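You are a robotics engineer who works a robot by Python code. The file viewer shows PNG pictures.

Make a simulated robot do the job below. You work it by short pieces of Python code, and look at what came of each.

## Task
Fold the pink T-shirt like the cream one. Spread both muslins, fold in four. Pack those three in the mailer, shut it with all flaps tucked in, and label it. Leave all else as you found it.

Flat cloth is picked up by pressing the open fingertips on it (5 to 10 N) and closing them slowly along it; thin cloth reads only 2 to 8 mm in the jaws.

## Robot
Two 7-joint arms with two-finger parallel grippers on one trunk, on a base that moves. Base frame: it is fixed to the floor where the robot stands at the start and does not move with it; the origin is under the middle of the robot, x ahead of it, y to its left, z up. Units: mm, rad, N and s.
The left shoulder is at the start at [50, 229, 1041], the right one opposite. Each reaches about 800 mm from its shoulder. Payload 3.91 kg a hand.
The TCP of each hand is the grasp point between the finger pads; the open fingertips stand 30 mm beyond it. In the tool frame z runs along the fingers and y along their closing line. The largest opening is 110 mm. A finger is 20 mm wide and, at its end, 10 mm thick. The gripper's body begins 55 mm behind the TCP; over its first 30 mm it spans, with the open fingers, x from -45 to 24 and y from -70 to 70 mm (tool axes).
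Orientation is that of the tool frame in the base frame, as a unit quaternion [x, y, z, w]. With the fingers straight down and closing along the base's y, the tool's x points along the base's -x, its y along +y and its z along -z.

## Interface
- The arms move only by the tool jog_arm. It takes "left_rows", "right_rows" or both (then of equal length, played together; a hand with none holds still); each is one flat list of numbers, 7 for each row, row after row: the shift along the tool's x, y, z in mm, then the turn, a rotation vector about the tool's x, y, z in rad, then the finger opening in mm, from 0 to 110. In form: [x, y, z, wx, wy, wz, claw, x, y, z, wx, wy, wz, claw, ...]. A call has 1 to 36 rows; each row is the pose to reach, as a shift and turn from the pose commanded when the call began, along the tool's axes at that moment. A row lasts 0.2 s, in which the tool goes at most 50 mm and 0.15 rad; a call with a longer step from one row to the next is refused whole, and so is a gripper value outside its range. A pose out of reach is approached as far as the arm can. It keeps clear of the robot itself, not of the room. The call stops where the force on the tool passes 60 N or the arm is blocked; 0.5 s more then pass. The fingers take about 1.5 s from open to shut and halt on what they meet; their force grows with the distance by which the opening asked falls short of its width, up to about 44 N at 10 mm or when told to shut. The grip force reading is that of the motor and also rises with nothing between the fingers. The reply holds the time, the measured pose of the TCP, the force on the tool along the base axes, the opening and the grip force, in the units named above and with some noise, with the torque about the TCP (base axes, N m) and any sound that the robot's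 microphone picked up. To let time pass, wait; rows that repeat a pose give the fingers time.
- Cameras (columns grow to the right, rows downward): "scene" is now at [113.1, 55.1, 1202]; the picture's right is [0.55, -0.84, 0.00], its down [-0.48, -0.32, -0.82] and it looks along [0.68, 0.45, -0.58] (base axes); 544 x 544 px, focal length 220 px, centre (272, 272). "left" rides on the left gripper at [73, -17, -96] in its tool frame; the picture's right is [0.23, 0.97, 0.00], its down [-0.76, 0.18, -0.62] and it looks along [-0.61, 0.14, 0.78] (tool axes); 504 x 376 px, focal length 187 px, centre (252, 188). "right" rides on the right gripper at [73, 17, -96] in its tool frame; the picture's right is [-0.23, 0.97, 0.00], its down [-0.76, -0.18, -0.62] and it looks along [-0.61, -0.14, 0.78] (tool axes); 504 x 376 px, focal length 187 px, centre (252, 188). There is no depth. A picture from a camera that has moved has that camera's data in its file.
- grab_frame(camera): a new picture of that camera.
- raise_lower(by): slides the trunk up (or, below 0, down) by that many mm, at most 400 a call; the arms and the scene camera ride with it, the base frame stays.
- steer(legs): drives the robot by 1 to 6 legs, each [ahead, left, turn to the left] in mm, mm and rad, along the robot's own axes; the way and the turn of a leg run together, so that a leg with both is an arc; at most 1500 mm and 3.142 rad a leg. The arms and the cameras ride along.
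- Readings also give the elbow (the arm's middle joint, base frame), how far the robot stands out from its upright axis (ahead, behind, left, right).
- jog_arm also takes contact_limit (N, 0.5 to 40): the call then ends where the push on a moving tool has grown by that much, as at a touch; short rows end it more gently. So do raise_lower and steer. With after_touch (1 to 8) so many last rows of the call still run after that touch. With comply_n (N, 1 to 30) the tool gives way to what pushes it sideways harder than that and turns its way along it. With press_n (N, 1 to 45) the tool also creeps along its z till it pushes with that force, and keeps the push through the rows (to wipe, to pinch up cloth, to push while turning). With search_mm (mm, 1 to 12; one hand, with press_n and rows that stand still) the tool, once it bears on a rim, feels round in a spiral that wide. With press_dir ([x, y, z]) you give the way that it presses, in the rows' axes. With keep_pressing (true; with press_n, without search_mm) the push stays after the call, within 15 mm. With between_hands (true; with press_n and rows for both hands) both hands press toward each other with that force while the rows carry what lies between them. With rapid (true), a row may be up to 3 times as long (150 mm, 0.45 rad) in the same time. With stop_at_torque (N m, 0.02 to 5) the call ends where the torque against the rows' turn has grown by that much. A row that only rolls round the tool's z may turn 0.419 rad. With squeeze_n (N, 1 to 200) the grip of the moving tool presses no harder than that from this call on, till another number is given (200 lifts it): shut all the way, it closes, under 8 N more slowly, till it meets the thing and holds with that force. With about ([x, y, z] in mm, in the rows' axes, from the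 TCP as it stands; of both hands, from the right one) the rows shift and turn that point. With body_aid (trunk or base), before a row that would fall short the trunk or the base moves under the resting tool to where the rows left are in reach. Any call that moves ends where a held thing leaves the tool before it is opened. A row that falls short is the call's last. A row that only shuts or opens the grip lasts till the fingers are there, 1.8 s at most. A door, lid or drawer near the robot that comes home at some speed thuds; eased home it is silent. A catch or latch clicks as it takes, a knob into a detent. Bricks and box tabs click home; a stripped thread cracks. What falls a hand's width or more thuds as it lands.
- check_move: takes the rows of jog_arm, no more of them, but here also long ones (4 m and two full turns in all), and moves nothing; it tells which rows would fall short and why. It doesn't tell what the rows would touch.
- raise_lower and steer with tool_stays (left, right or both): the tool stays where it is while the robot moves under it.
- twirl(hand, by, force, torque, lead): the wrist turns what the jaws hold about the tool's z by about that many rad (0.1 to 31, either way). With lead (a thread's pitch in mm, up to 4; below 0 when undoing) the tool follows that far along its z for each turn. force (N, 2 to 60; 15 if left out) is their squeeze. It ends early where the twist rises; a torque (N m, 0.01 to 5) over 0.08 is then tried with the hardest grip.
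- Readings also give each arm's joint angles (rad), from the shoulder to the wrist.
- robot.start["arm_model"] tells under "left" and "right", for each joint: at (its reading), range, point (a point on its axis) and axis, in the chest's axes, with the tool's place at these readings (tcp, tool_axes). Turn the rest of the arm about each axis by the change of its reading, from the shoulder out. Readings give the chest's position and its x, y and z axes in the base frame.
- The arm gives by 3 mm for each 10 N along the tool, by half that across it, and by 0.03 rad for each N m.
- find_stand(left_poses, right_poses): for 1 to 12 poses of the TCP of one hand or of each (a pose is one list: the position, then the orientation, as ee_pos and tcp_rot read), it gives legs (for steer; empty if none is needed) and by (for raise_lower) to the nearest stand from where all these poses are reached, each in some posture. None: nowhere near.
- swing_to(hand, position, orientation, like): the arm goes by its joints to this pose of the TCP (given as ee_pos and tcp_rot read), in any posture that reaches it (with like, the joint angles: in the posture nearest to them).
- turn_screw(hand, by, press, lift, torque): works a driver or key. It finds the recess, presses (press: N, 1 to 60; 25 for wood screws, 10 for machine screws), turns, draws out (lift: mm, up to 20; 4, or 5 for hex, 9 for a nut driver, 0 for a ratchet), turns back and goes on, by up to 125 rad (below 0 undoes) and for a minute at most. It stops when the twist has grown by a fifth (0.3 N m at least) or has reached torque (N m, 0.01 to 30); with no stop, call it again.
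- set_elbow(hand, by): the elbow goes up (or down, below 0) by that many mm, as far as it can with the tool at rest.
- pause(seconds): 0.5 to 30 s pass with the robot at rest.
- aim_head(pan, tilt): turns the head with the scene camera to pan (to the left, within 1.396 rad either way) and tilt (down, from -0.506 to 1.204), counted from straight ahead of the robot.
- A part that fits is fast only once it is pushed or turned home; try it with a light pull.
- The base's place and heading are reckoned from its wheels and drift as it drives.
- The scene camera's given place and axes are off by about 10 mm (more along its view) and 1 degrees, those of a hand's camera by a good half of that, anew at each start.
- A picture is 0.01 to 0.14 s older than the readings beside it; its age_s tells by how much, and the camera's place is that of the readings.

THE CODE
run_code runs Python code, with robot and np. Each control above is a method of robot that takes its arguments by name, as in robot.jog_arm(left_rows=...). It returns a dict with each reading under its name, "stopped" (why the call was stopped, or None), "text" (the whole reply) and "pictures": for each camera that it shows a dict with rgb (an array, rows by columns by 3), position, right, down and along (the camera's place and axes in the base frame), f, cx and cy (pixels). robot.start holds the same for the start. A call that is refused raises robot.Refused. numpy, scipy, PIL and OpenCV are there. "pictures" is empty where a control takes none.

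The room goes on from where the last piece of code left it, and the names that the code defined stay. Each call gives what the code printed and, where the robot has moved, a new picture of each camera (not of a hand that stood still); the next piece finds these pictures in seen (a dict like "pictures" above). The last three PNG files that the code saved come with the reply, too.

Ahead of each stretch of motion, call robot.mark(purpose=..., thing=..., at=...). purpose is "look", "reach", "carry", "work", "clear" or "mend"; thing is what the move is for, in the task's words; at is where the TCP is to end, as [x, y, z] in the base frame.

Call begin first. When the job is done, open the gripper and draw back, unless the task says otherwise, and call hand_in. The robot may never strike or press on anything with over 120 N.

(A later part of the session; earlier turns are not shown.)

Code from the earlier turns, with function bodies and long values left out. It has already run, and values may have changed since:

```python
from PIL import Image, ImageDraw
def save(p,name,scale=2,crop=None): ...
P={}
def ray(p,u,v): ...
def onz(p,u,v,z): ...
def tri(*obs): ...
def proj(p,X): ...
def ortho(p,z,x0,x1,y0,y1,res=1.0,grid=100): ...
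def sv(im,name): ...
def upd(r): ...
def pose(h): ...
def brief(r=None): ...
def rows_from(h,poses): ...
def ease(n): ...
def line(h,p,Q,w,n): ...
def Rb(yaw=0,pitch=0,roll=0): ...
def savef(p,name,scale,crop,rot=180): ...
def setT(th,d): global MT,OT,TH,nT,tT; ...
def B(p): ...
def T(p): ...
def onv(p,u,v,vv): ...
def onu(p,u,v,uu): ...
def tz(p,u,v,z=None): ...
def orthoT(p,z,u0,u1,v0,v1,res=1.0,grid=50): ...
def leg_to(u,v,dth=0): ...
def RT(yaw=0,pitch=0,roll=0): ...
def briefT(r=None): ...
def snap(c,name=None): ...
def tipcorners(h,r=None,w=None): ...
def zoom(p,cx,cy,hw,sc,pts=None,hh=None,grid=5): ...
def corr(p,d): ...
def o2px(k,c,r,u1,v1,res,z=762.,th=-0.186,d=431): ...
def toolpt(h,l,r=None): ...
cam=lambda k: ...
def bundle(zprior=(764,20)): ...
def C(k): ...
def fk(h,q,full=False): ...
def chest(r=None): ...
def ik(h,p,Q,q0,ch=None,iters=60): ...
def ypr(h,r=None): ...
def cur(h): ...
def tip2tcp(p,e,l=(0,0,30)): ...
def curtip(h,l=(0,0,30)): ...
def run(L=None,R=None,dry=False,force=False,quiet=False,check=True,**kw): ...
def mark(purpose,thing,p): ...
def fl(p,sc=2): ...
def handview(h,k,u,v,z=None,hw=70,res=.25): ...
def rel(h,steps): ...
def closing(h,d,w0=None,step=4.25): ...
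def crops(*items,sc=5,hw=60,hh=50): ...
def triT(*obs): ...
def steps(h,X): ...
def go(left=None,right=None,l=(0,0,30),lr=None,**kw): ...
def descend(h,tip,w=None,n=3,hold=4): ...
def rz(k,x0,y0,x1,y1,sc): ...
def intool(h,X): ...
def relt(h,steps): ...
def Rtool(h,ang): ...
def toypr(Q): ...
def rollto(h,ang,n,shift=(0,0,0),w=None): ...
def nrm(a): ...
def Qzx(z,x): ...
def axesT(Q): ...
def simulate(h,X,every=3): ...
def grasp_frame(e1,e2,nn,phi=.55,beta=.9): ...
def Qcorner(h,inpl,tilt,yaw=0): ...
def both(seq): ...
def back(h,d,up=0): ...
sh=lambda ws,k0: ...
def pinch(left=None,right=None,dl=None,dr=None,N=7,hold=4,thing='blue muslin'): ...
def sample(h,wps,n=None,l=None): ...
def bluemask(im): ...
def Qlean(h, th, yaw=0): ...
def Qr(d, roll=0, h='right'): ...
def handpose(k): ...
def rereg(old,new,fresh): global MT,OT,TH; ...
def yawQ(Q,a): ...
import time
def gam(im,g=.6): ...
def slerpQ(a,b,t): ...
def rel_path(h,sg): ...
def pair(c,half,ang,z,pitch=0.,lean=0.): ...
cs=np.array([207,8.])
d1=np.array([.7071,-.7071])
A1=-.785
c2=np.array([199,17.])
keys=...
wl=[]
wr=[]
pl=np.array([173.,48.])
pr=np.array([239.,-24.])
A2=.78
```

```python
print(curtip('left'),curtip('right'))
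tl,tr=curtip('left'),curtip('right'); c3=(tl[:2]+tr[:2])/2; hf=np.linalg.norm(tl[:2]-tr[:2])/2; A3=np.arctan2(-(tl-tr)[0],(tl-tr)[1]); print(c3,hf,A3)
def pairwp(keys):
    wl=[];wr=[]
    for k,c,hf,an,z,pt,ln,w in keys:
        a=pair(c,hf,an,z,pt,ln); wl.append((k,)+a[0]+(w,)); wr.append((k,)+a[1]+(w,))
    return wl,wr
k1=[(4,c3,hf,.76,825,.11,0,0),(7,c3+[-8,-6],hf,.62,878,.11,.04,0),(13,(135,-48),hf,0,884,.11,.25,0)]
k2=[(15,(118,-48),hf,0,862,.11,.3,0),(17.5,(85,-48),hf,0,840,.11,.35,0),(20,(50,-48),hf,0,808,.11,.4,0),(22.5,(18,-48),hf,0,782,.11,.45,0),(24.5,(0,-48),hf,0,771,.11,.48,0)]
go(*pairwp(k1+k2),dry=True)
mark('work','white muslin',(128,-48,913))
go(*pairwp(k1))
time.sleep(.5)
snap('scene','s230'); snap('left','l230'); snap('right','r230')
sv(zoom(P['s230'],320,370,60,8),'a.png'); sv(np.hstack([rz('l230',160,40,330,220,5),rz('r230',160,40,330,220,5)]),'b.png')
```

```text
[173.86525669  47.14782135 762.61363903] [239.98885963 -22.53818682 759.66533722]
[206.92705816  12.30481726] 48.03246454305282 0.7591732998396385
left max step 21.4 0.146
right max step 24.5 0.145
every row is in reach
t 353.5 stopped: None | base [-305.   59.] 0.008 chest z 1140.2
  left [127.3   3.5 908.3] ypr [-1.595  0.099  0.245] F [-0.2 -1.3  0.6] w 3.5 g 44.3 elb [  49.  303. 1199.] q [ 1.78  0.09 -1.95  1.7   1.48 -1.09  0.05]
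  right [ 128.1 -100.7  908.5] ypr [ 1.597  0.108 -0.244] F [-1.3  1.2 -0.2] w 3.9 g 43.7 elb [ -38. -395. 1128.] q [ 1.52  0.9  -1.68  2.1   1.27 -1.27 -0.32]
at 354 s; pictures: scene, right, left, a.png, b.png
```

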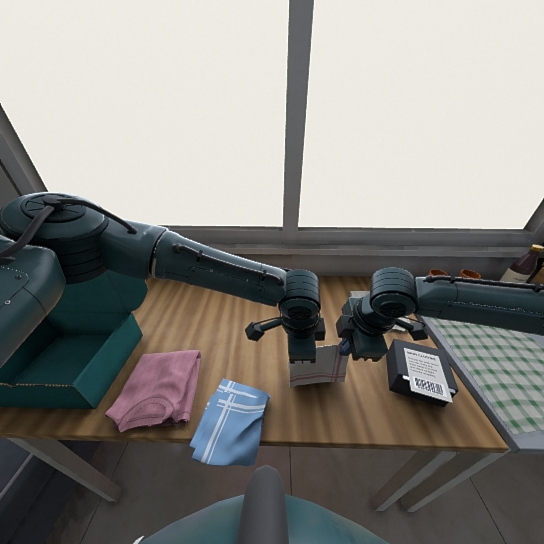

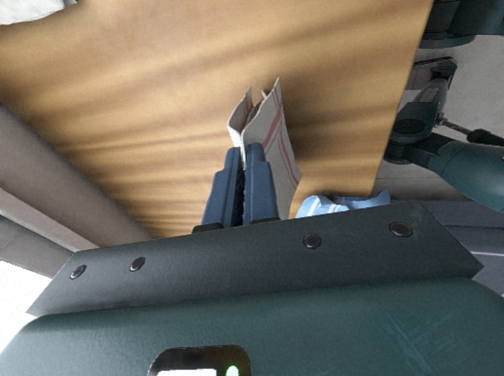

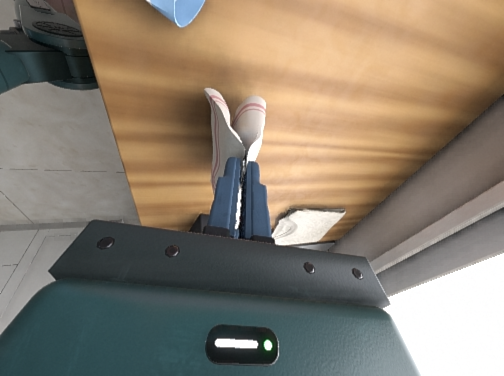

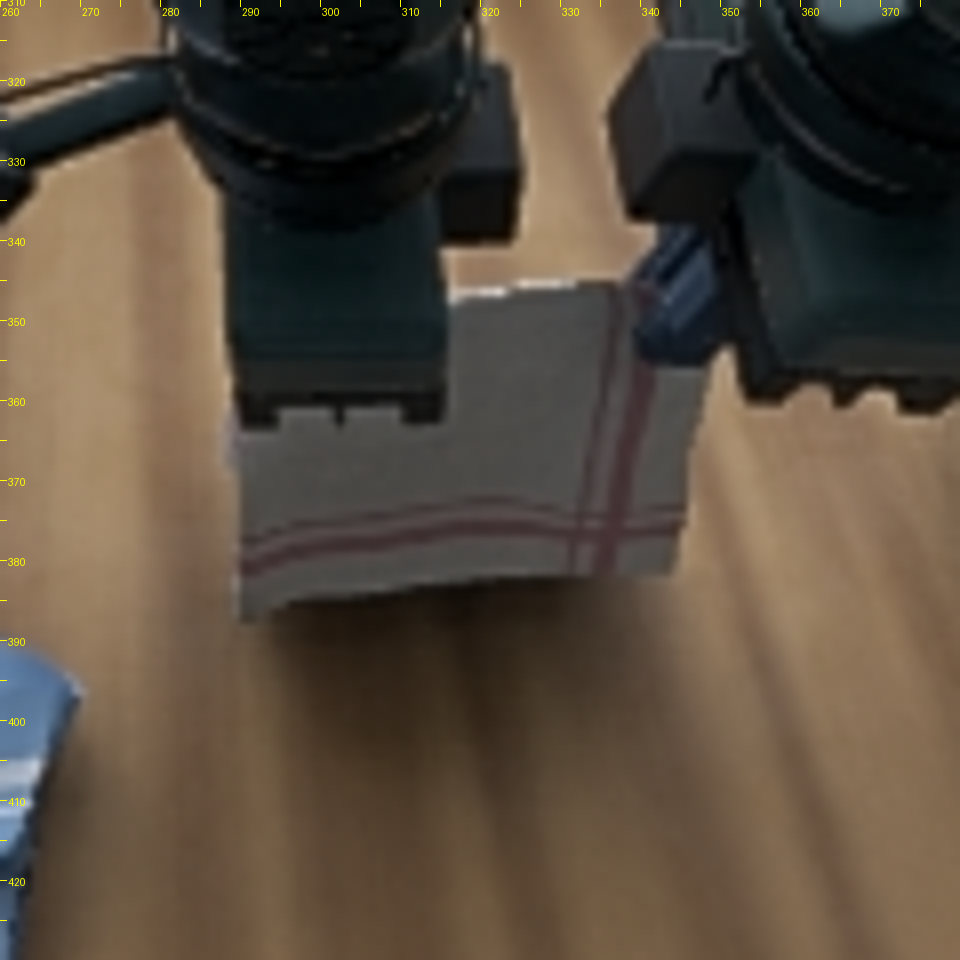

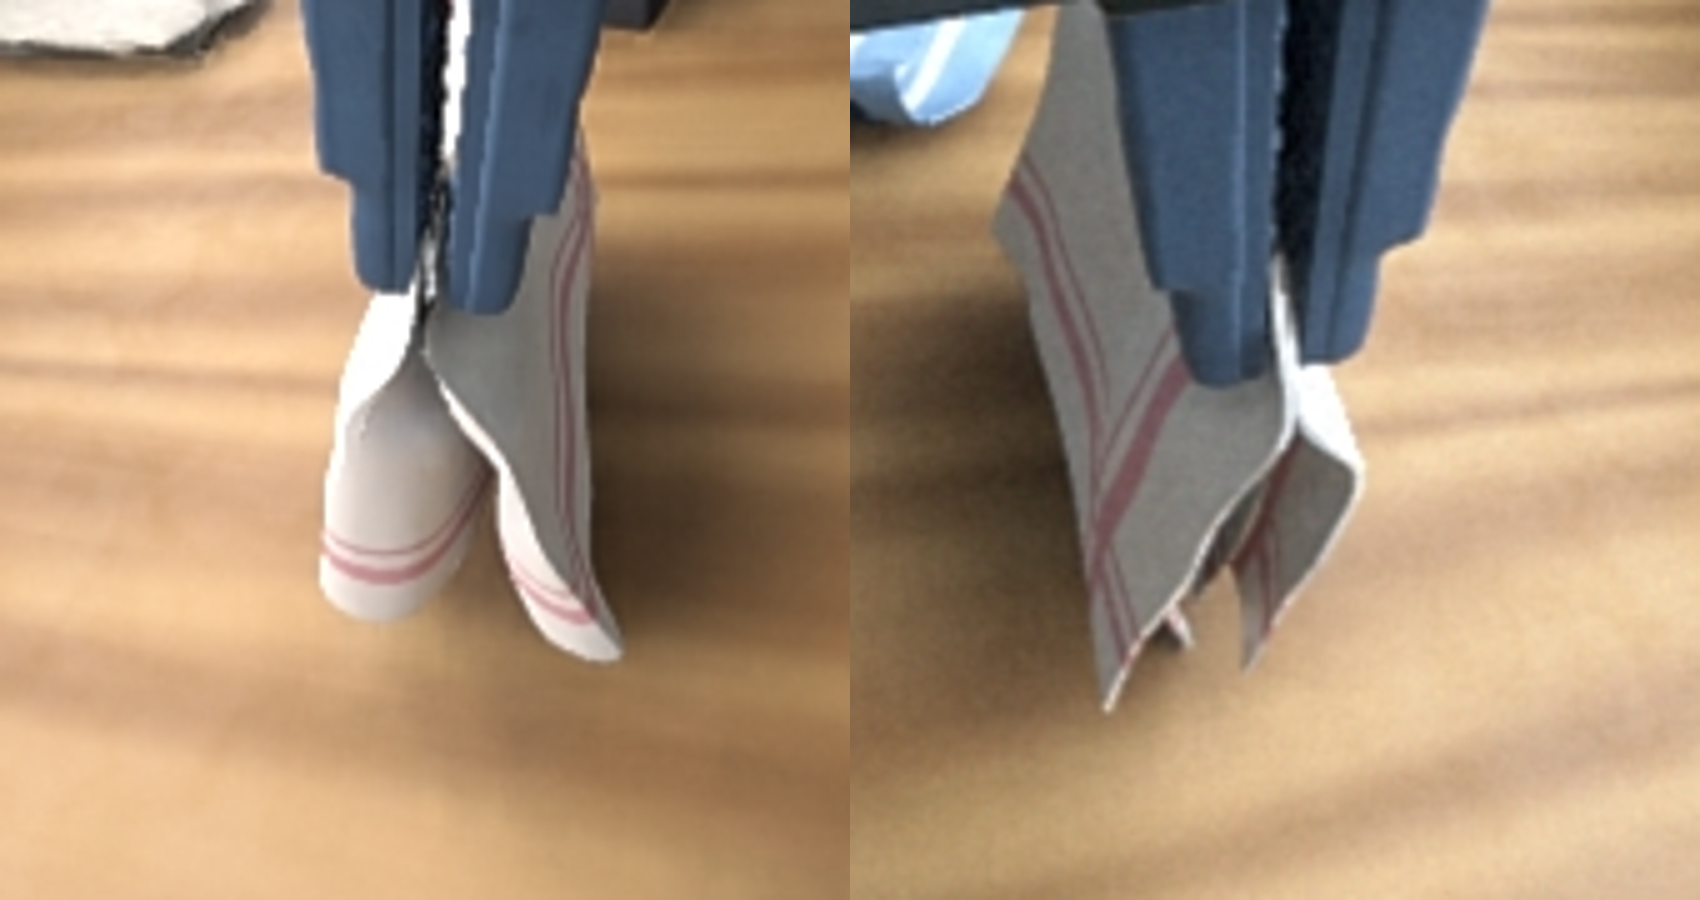

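```python
k2=[(2,(122,-48),hf,0,863,.11,.28,0),(4.5,(88,-48),hf,0,855,.11,.32,0),(7,(55,-48),hf,0,834,.11,.37,0),(9.5,(26,-48),hf,0,804,.11,.42,0),(11.5,(7,-48),hf,0,780,.11,.46,0),(13,(0,-48),hf,0,771,.11,.48,0)]
mark('work','white muslin',(-14,-48,797))
go(*pairwp(k2))
snap('scene','s231'); snap('left','l231'); snap('right','r231')
sv(zoom(P['s231'],320,400,60,8),'a.png'); sv(np.hstack([rz('l231',190,60,360,240,5),rz('r231',130,60,300,240,5)]),'b.png')
```

```text
t 357.4 stopped: None | base [-305.   59.] 0.008 chest z 1141.0
  left [-14.    3.  798.4] ypr [-1.62   0.097  0.488] F [ 0.2 -1.   3.6] w 3.9 g 44.0 elb [  49.  228. 1126.] q [ 1.56 -0.16 -2.2   2.04  0.79 -1.3   0.87]
  right [-14.7 -98.4 799. ] ypr [ 1.621  0.1   -0.49 ] F [-1.3  0.4  3.9] w 3.9 g 44.0 elb [ -78. -408. 1046.] q [ 1.1   0.96 -1.99  2.49  0.23 -1.33  0.23]
at 357 s; pictures: scene, right, left, a.png, b.png
```

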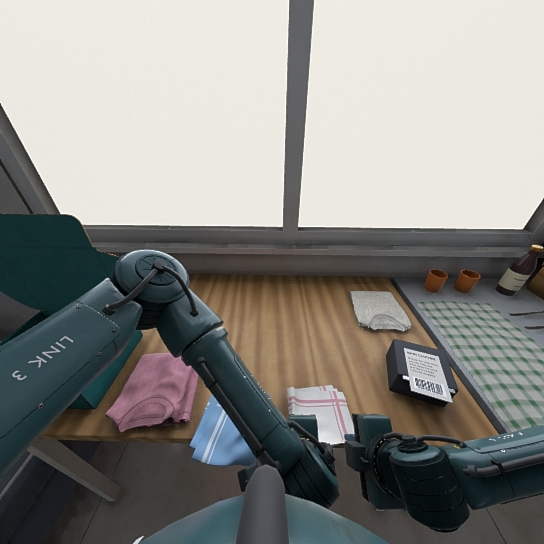

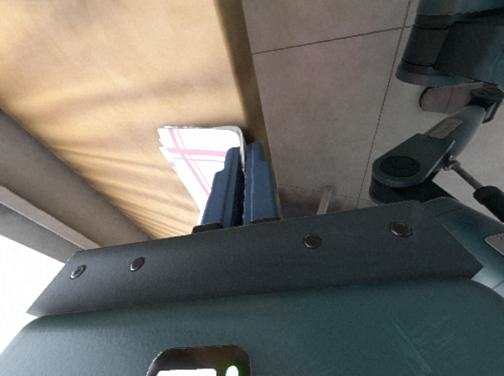

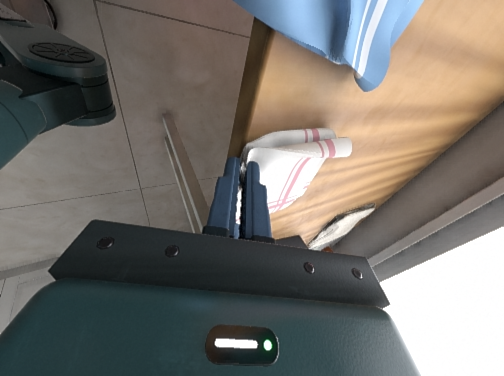

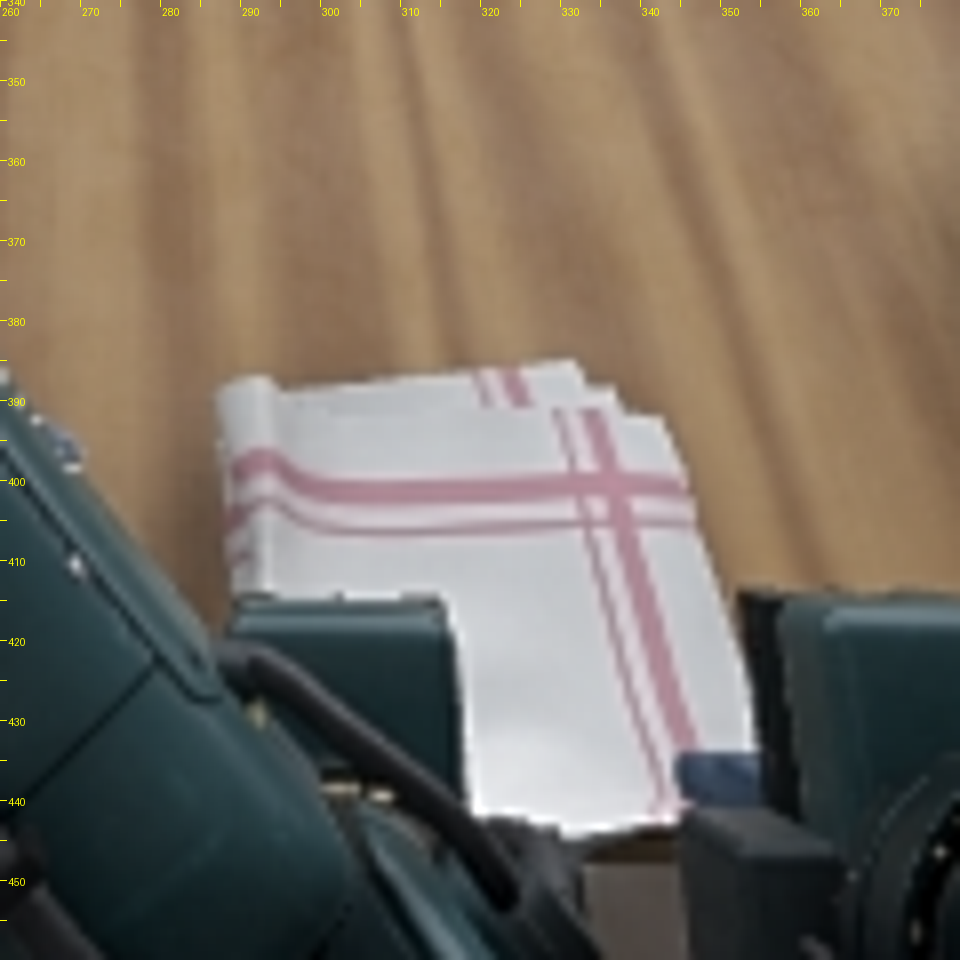

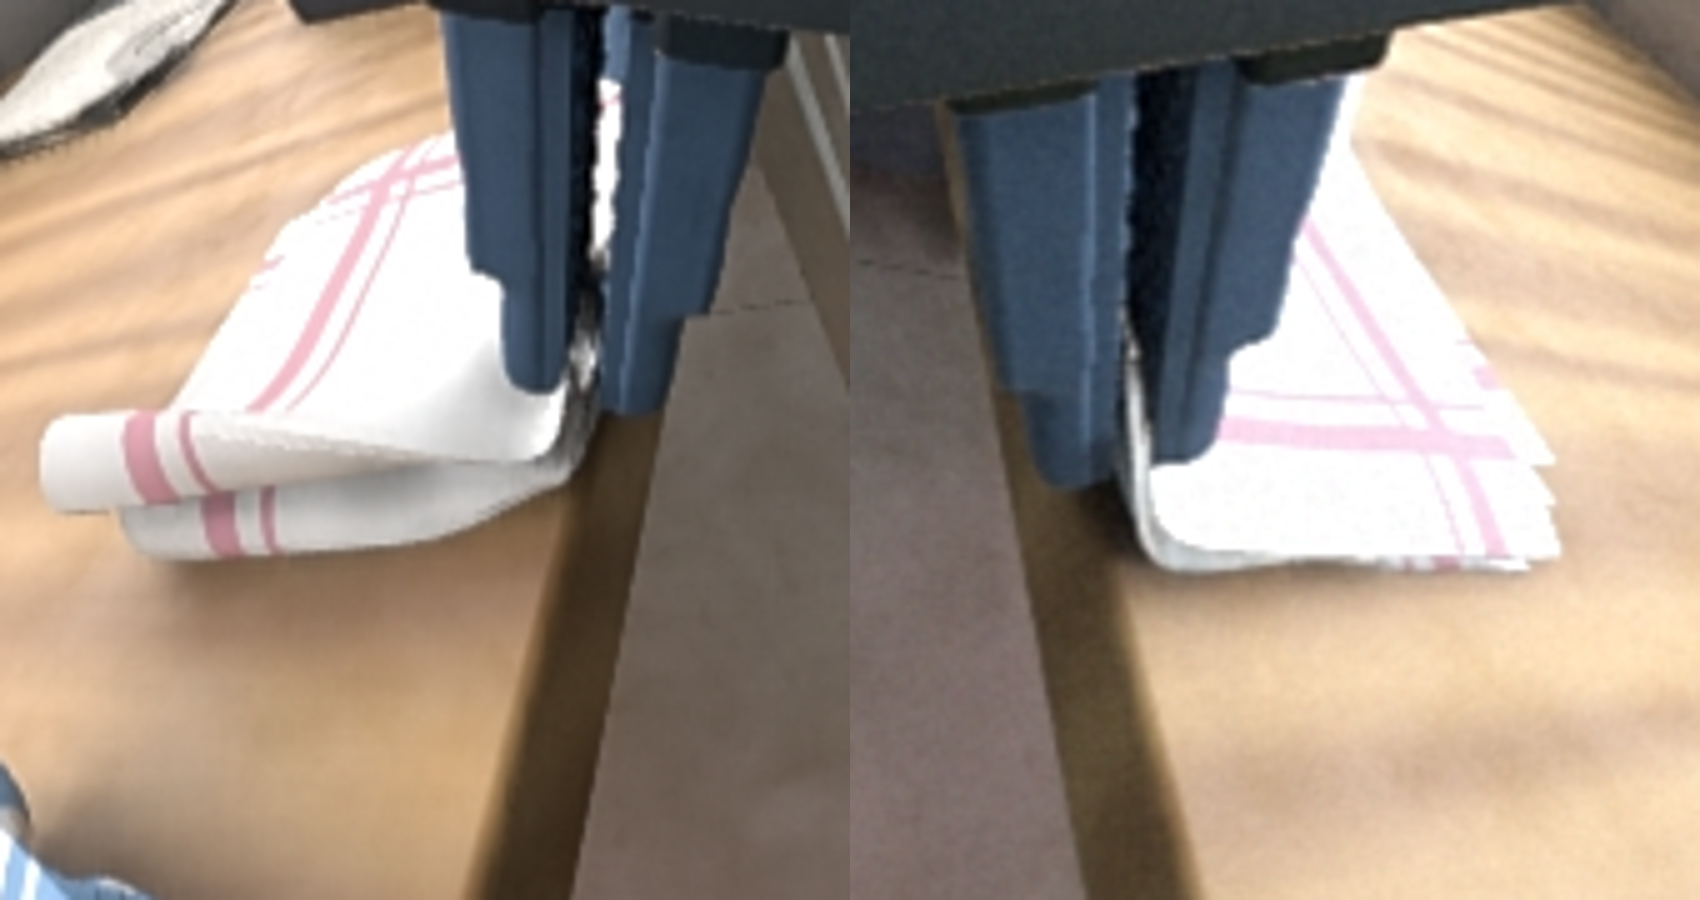

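```python
mark('clear','white muslin',(-15,-48,860))
k3=[(1.5,(-1,-48),hf+.5,0,771,.11,.46,20),(3.5,(-5,-48),hf+1,0,772,.11,.36,48),(5.5,(-12,-48),hf+2,0,792,.11,.2,56),(8,(-4,-48),hf+4,0,832,.12,.15,70)]
go(*pairwp(k3))
snap('scene','s232'); snap('left','l232'); snap('right','r232')
sv(np.hstack([orthoT(C('l232'),766,-70,170,-170,70,.3,20),orthoT(C('r232'),766,-70,170,-170,70,.3,20)]),'b.png')
print('sofa front',[tz(C('s208'),*px,0).round() for px in [(160,366),(240,358)]],[tz(C('s0'),*px,0).round() for px in [(160,392),(255,322)]],'leg',tz(C('s0'),236,372,0).round())
```

```text
t 359.5 stopped: None | base [-305.   59.] 0.008 chest z 1141.4
  left [ -8.    7.5 860.3] ypr [-1.594  0.117  0.151] F [-0.2 -0.6 -0.1] w 69.7 g 0.0 elb [  54.  288. 1172.] q [ 1.7   0.04 -1.99  2.04  1.29 -1.1   0.48]
  right [  -7.2 -104.3  860.3] ypr [ 1.591  0.114 -0.149] F [-0.1  0.2 -0.5] w 69.7 g 0.1 elb [ -72. -419. 1102.] q [ 1.37  1.02 -1.8   2.47  1.05 -1.29 -0.04]
sofa front [array([-992.,  968.,    0.]), array([-308.,  952.,    0.])] [array([-328.,  915.,    0.]), array([359., 915.,   0.])] leg [ 28. 712.   0.]
at 359 s; pictures: scene, right, left, b.png
```

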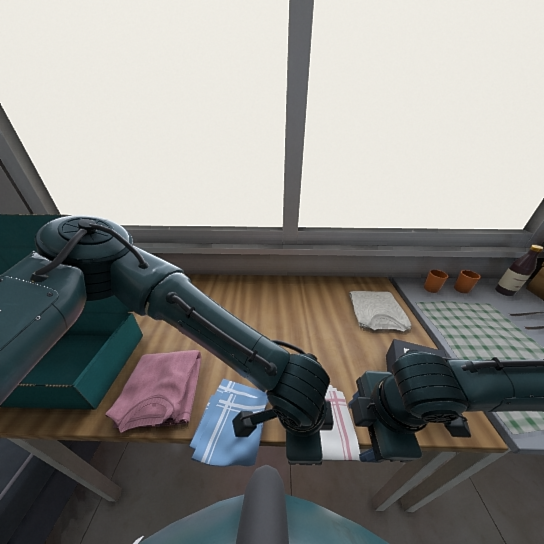

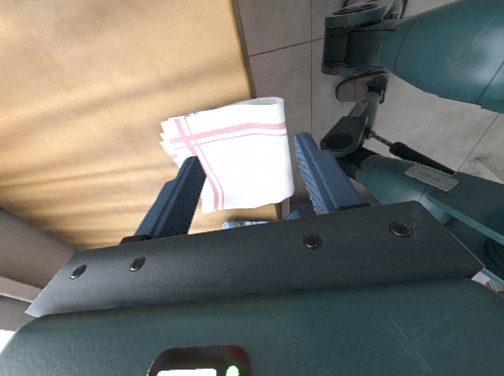

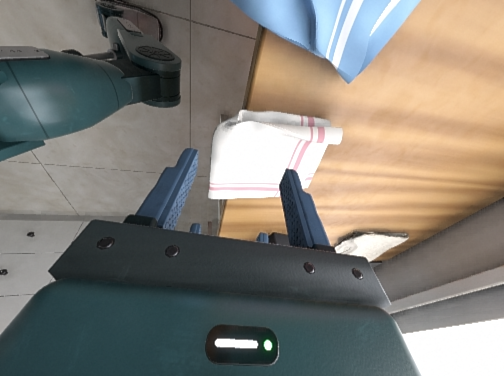

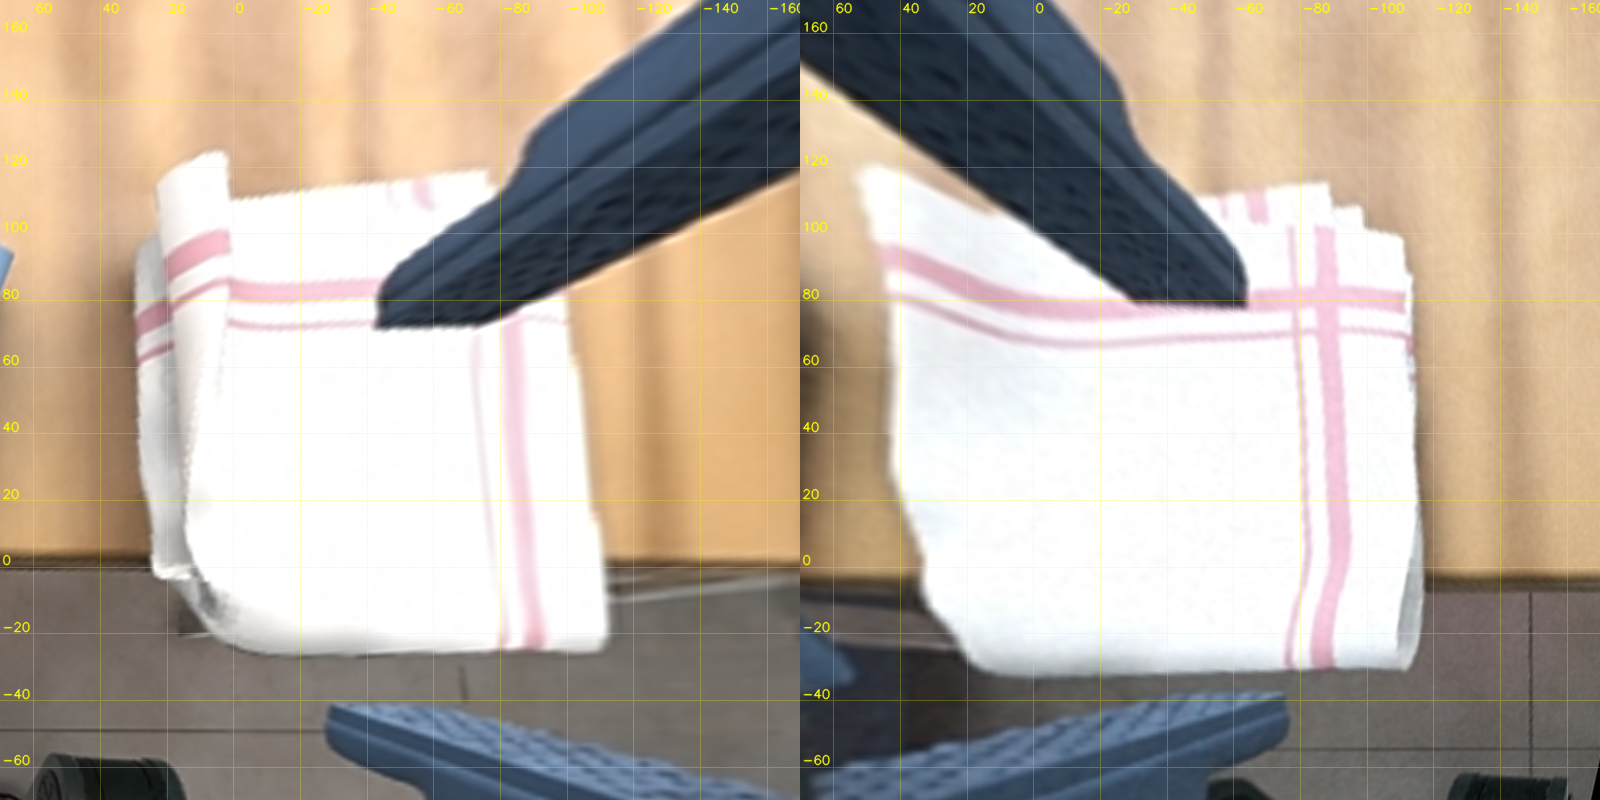

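```python
mark('reach','pink T-shirt',(-140,342,860))
upd(robot.steer(legs=[leg_to(-440,440)]))
briefT()
snap('scene','s233'); snap('left','l233'); snap('right','r233')
a=orthoT(C('s233'),760,-80,620,-300,800,1,50); sv(a,'a.png')
sv(np.array(Image.fromarray(P['s233']['rgb']).resize((1632,1632),Image.BICUBIC)),'b.png')
```

```text
t 363.3 stopped: None | base [-437.  429.] 0.0 chest z 1141.3
  left [-142.7  375.5  860.1] ypr [-1.603  0.117  0.153] F [-0.4 -0.4  0.4] w 69.7 g 0.1 elb [ -79.  656. 1171.] q [ 1.7   0.04 -1.99  2.04  1.29 -1.1   0.48]
  right [-143.   263.9  860. ] ypr [ 1.581  0.113 -0.15 ] F [-0.5  0.1 -0.3] w 69.7 g 0.1 elb [-210.  -51. 1101.] q [ 1.37  1.02 -1.8   2.47  1.04 -1.29 -0.04]
at 363 s; pictures: scene, right, left, a.png, b.png
```

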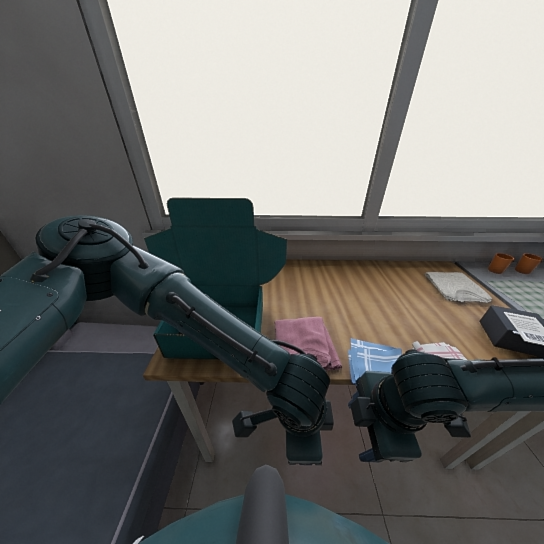

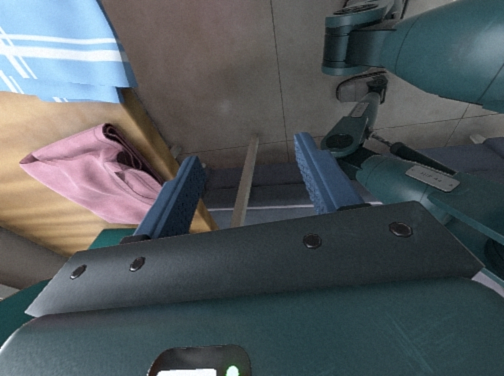

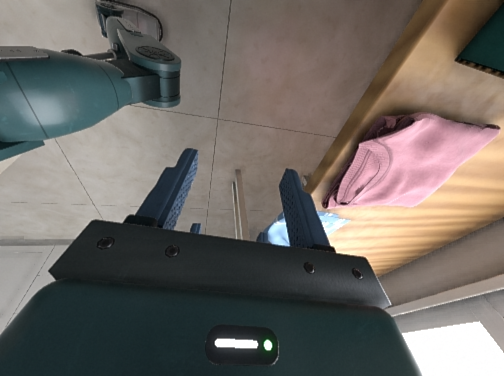

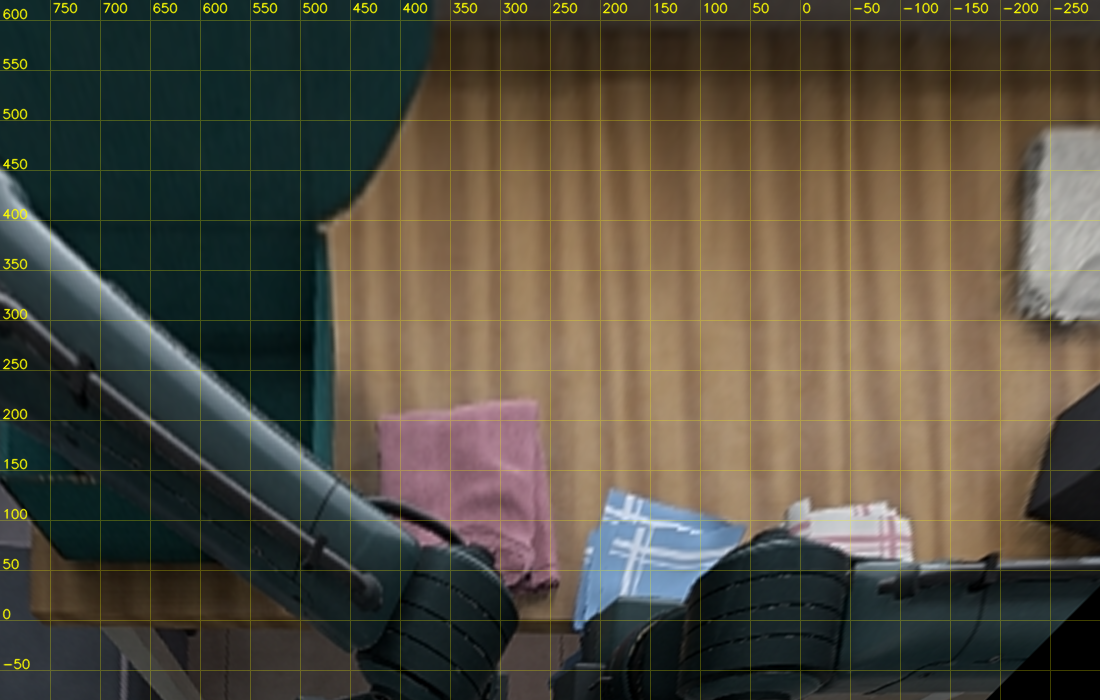

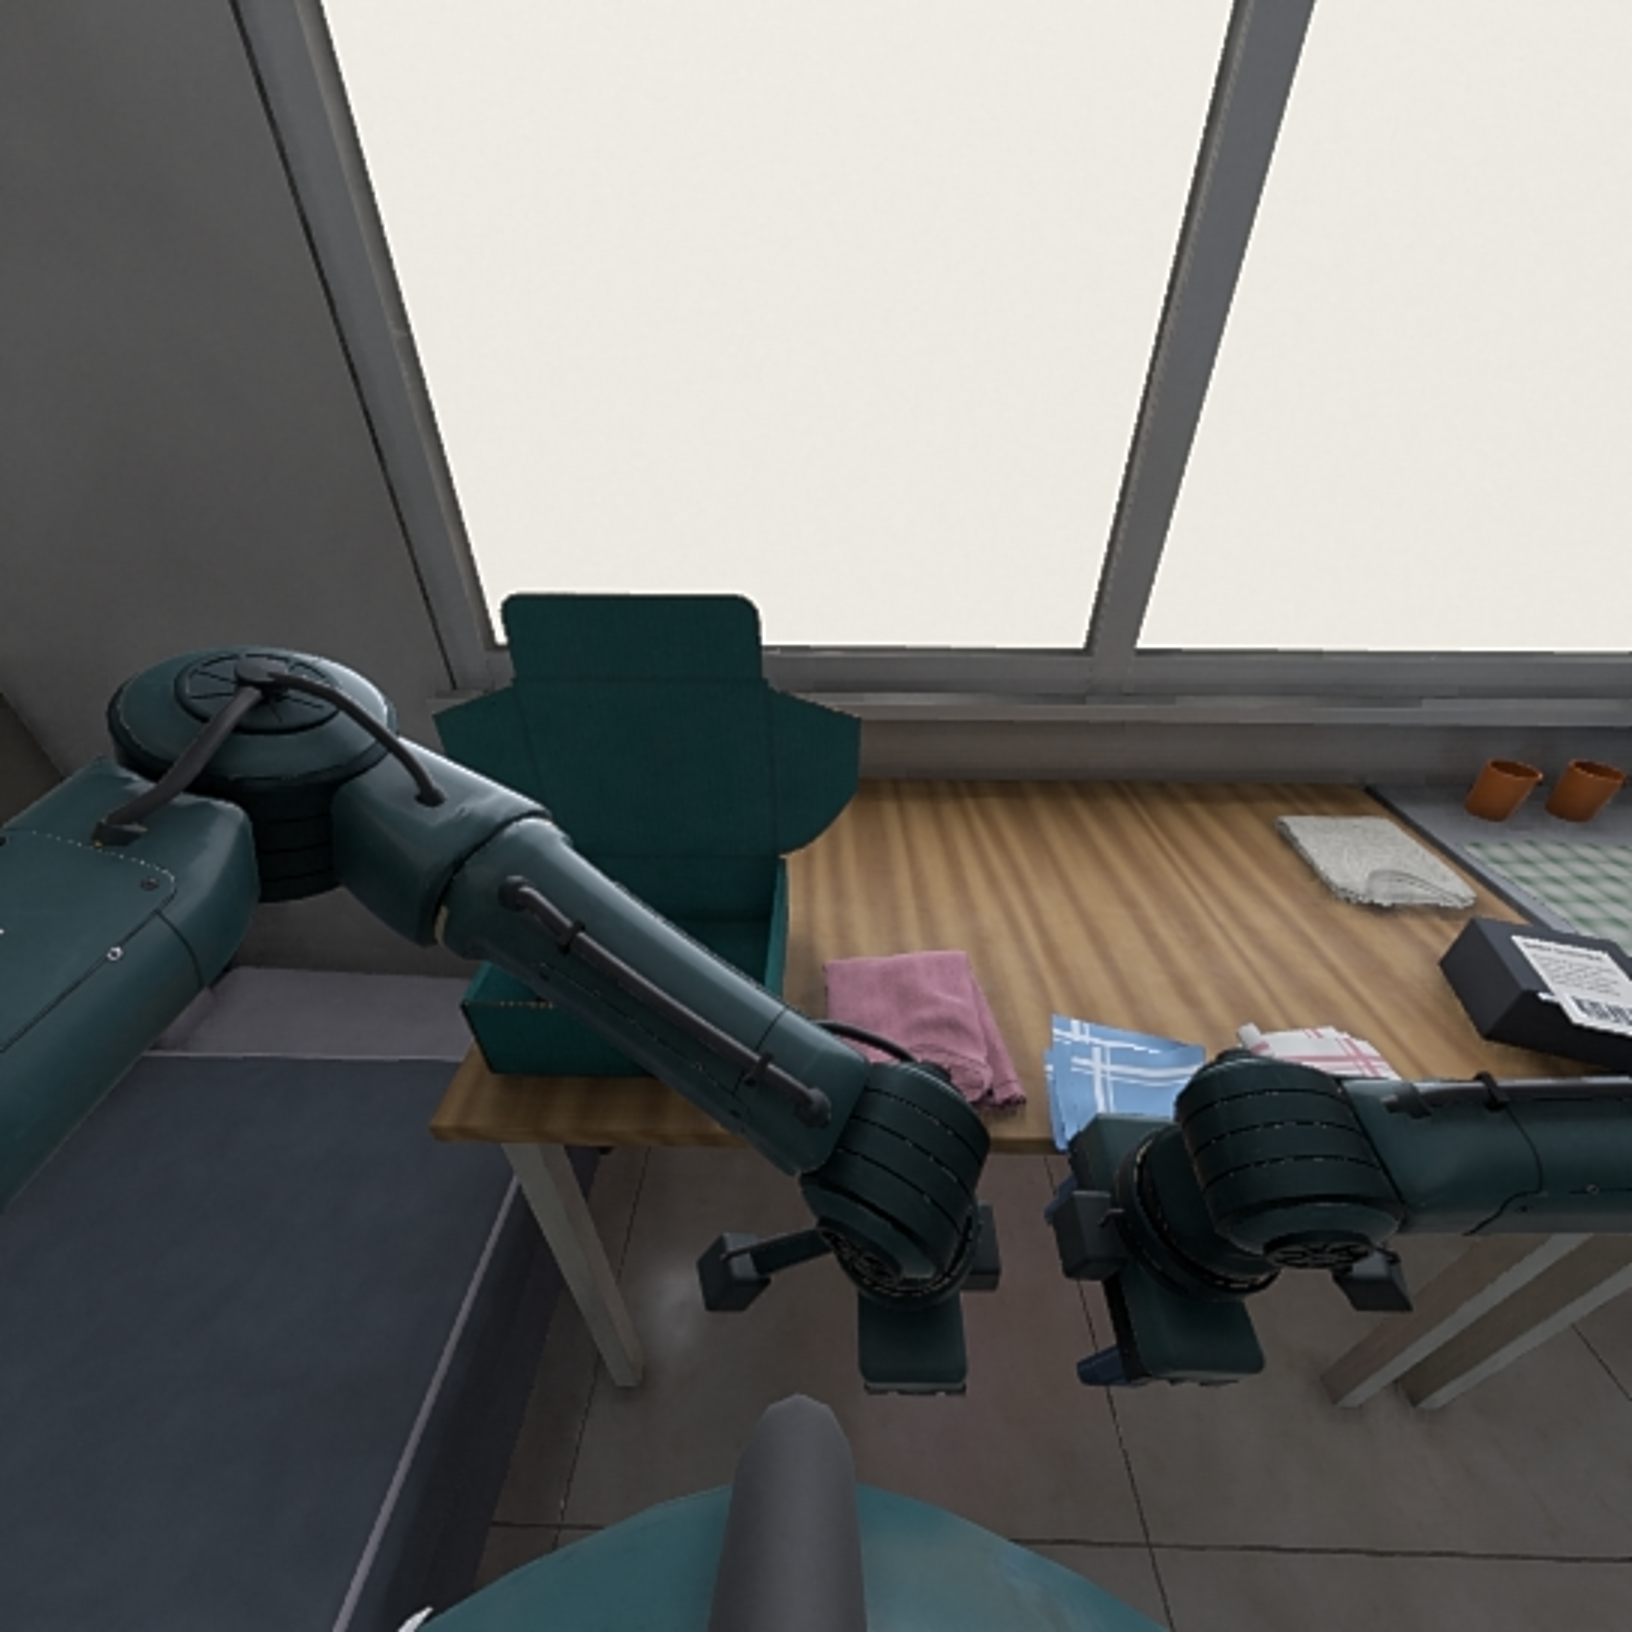

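```python
sv(np.hstack([orthoT(C('l233'),768,-20,240,220,480,.33,20),orthoT(C('r233'),768,-20,240,220,480,.33,20)]),'a.png')
sv(np.hstack([rz('l233',310,100,504,220,5),rz('r233',10,110,204,230,5)]),'b.png')
sv(orthoT(C('s232'),772,-20,240,220,480,.33,20),'c.png')
```

```text
at 363 s; pictures: a.png, b.png, c.png
```

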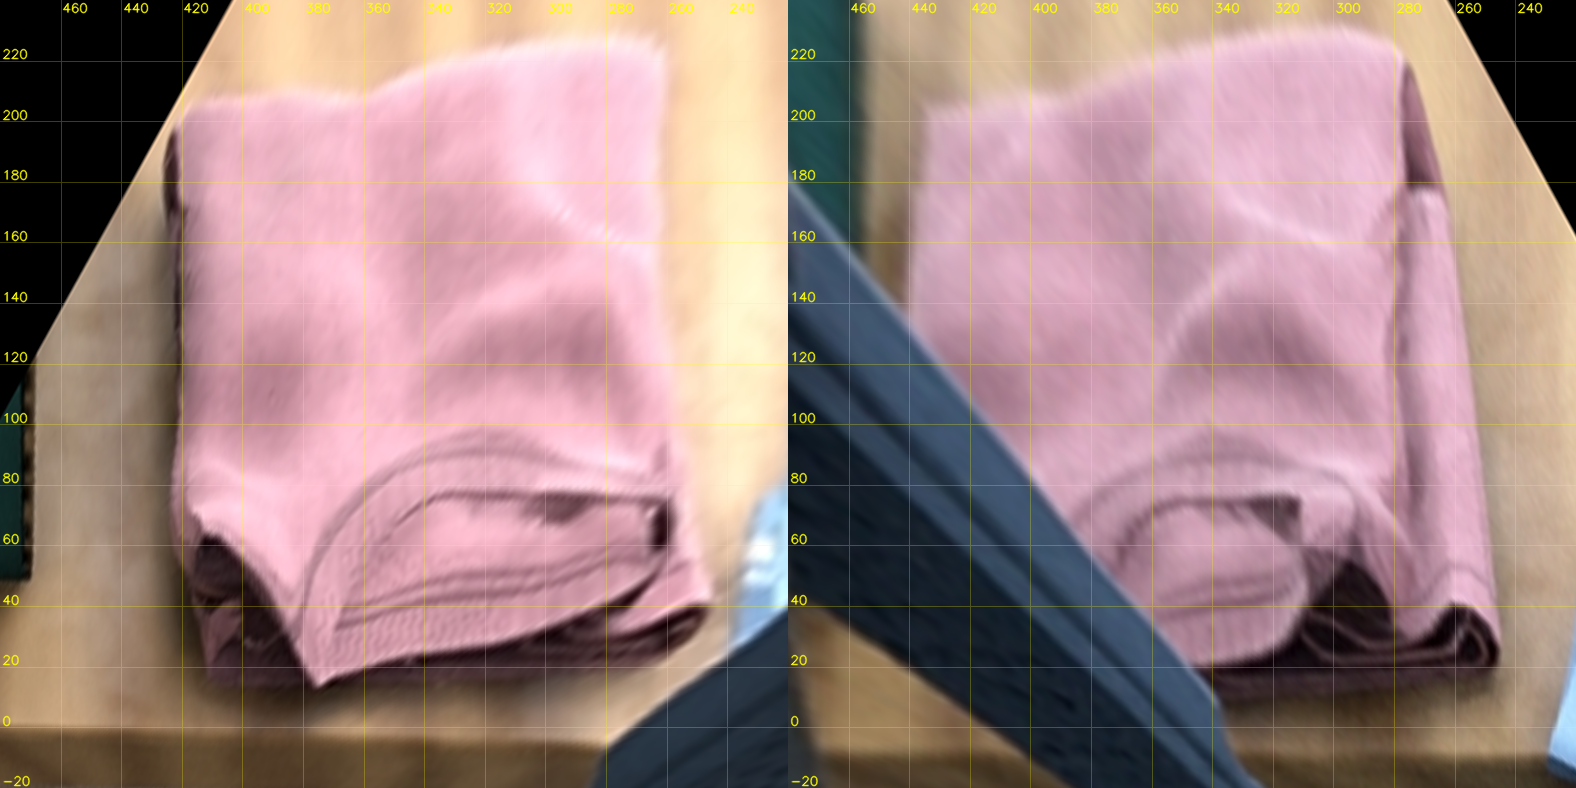

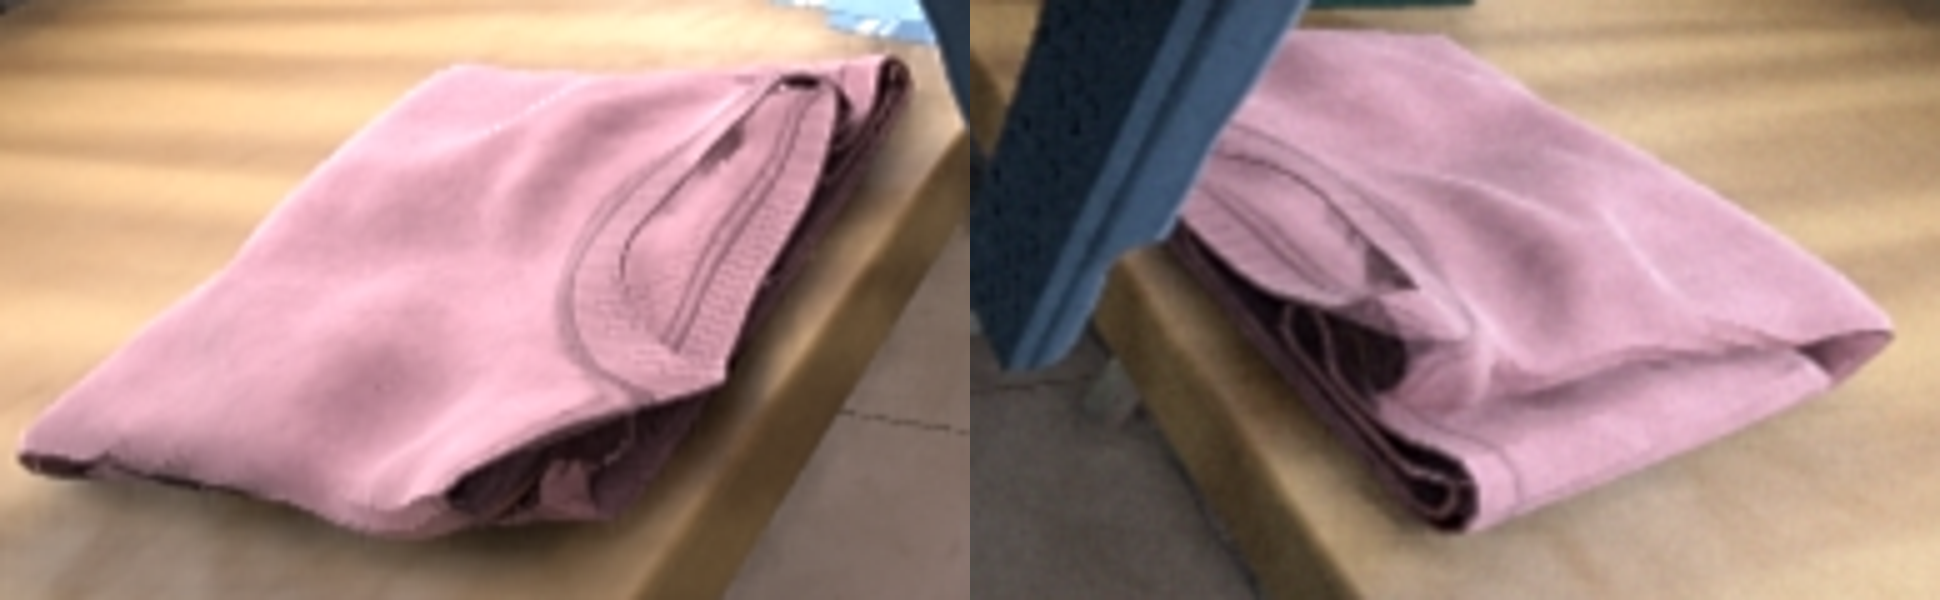

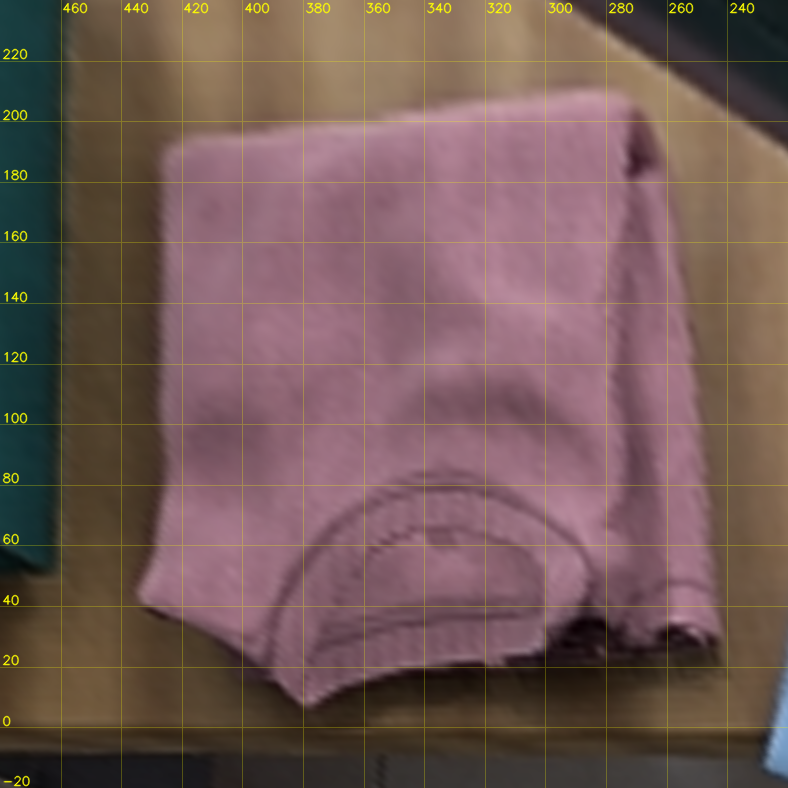

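```python
LU=(0,54,30); RU=(0,-54,30)
print(T(toolpt('left',LU)).round(),T(toolpt('right',RU)).round())
def both(keys,vl=393,vr=290,pt=.11):
    wl=[(k,(u,vl,z),Qcorner('left',pt,ln),w) for k,u,z,ln,w in keys]; wr=[(k,(u+2,vr,z),Qcorner('right',pt,ln),w) for k,u,z,ln,w in keys]
    return wl,wr
wl,wr=both([(4,5,835,.42,96),(7,58,808,.62,108),(10,70,776,.65,108)])
for h,w_,l in(('left',wl,LU),('right',wr,RU)):
    X=sample(h,w_,l=l); print([tuple(T(p+Q.apply([0,-np.sign(l[1])*w/2,30]))[[0,2]].round().astype(int).tolist()) for p,Q,w in X]); simulate(h,X,every=5)
mark('reach','pink T-shirt',(10,342,768))
go(wl,wr,l=LU,lr=RU)
r=run(rel('left',[((0,0,0),108)]*5),rel('right',[((0,0,0),108)]*5),press_n=5)
print(T(toolpt('left',LU)).round(1),T(toolpt('right',RU)).round(1))
snap('scene','s234'); snap('left','l234'); snap('right','r234')
sv(np.hstack([fl(P['l234'],2),fl(P['r234'],2)]),'b.png')
```

```text
[-85. 371. 839.] [-85. 267. 839.]
[(-165, 822), (-142, 814), (-113, 804), (-88, 793), (-65, 780), (-43, 761), (-30, 745), (-23, 731), (-18, 717), (-16, 711)]
l 5 tcp [-36. 396. 830.] err 0 0.0 q [ 1.68  0.06 -2.16  1.91  0.89 -1.09  0.55] elb [ -78.  662. 1163.] wr [-126.  417.  996.]
l 10 tcp [  9. 396. 767.] err 0 0.0 q [ 1.52 -0.01 -2.28  1.69  0.62 -1.05  0.63] elb [ -79.  645. 1112.] wr [-105.  417.  917.]
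[(-165, 822), (-142, 814), (-112, 804), (-86, 793), (-63, 780), (-41, 761), (-28, 745), (-21, 731), (-16, 717), (-14, 711)]
r 5 tcp [-34. 287. 830.] err 0 0.0 q [ 1.25  0.86 -1.78  2.22  0.61 -1.2  -0.01] elb [-181.  -20. 1070.] wr [-124.  266.  996.]
r 10 tcp [ 11. 287. 767.] err 0 0.0 q [ 1.11  0.78 -1.82  1.99  0.3  -1.05  0.06] elb [-178.   -1. 1033.] wr [-103.  266.  917.]
t 365.8 stopped: None | base [-437.  429.] 0.0 chest z 1141.6
  left [  8.5 396.5 767.5] ypr [-1.634  0.084  0.652] F [-0.8 -0.8  1.4] w 107.8 g 0.0 elb [ -80.  655. 1099.] q [ 1.48  0.03 -2.23  1.69  0.6  -1.09  0.57]
  right [ 10.9 287.3 767.3] ypr [ 1.64   0.089 -0.65 ] F [-0.5 -0.1 -0.6] w 107.8 g 0.0 elb [-175.   -1. 1038.] q [ 1.14  0.78 -1.85  1.99  0.3  -1.04  0.08]
t 367.3 stopped: None | base [-437.  429.] 0.0 chest z 1141.4
  left [ 10.7 396.9 763.9] ypr [-1.634  0.084  0.652] F [-0.8 -0.4  1.6] w 107.8 g 0.0 elb [ -81.  654. 1097.] q [ 1.47  0.03 -2.23  1.68  0.6  -1.08  0.57]
  right [ 15.3 287.6 761.3] ypr [ 1.64   0.089 -0.65 ] F [-1.1 -0.1  0.3] w 107.8 g 0.0 elb [-173.    3. 1035.] q [ 1.13  0.76 -1.85  1.96  0.3  -1.02  0.08]
[ 71.8 393.8 772.8] [ 76.4 291.  770. ]
at 367 s; pictures: scene, right, left
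```

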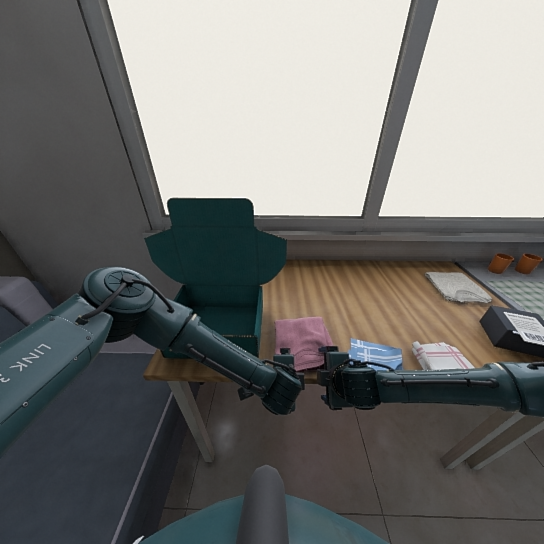

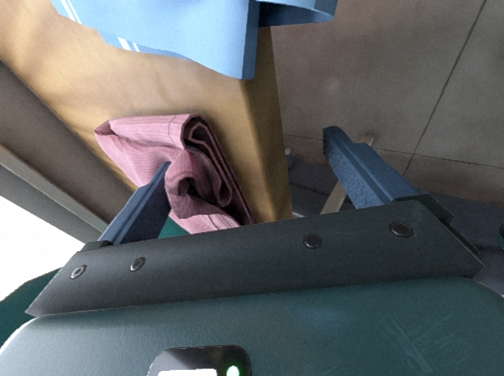

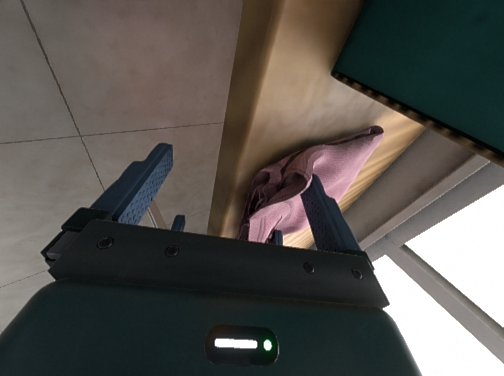

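```python
mark('work','pink T-shirt',(15,342,754))
r=run(rel('left',[((0,0,-3),108)]+[((0,0,-5),108)]*5),rel('right',[((0,0,-2),108)]+[((0,0,-3),108)]*5),press_n=4)
print(T(toolpt('left',LU)).round(1),T(toolpt('right',RU)).round(1))
```

```text
t 368.8 stopped: None | base [-437.  429.] 0.0 chest z 1141.1
  left [ 11.1 396.6 759.2] ypr [-1.634  0.084  0.652] F [-0.9 -0.5  1.9] w 107.8 g 0.1 elb [ -80.  654. 1093.] q [ 1.46  0.03 -2.23  1.66  0.59 -1.08  0.57]
  right [ 16.3 287.9 757.5] ypr [ 1.638  0.089 -0.654] F [-1.8 -0.4  3. ] w 107.9 g 0.7 elb [-173.    4. 1033.] q [ 1.12  0.76 -1.85  1.94  0.29 -1.02  0.09]
[ 72.1 393.4 768.1] [ 77.3 291.2 766.5]
at 369 s; pictures: scene, right, left
```

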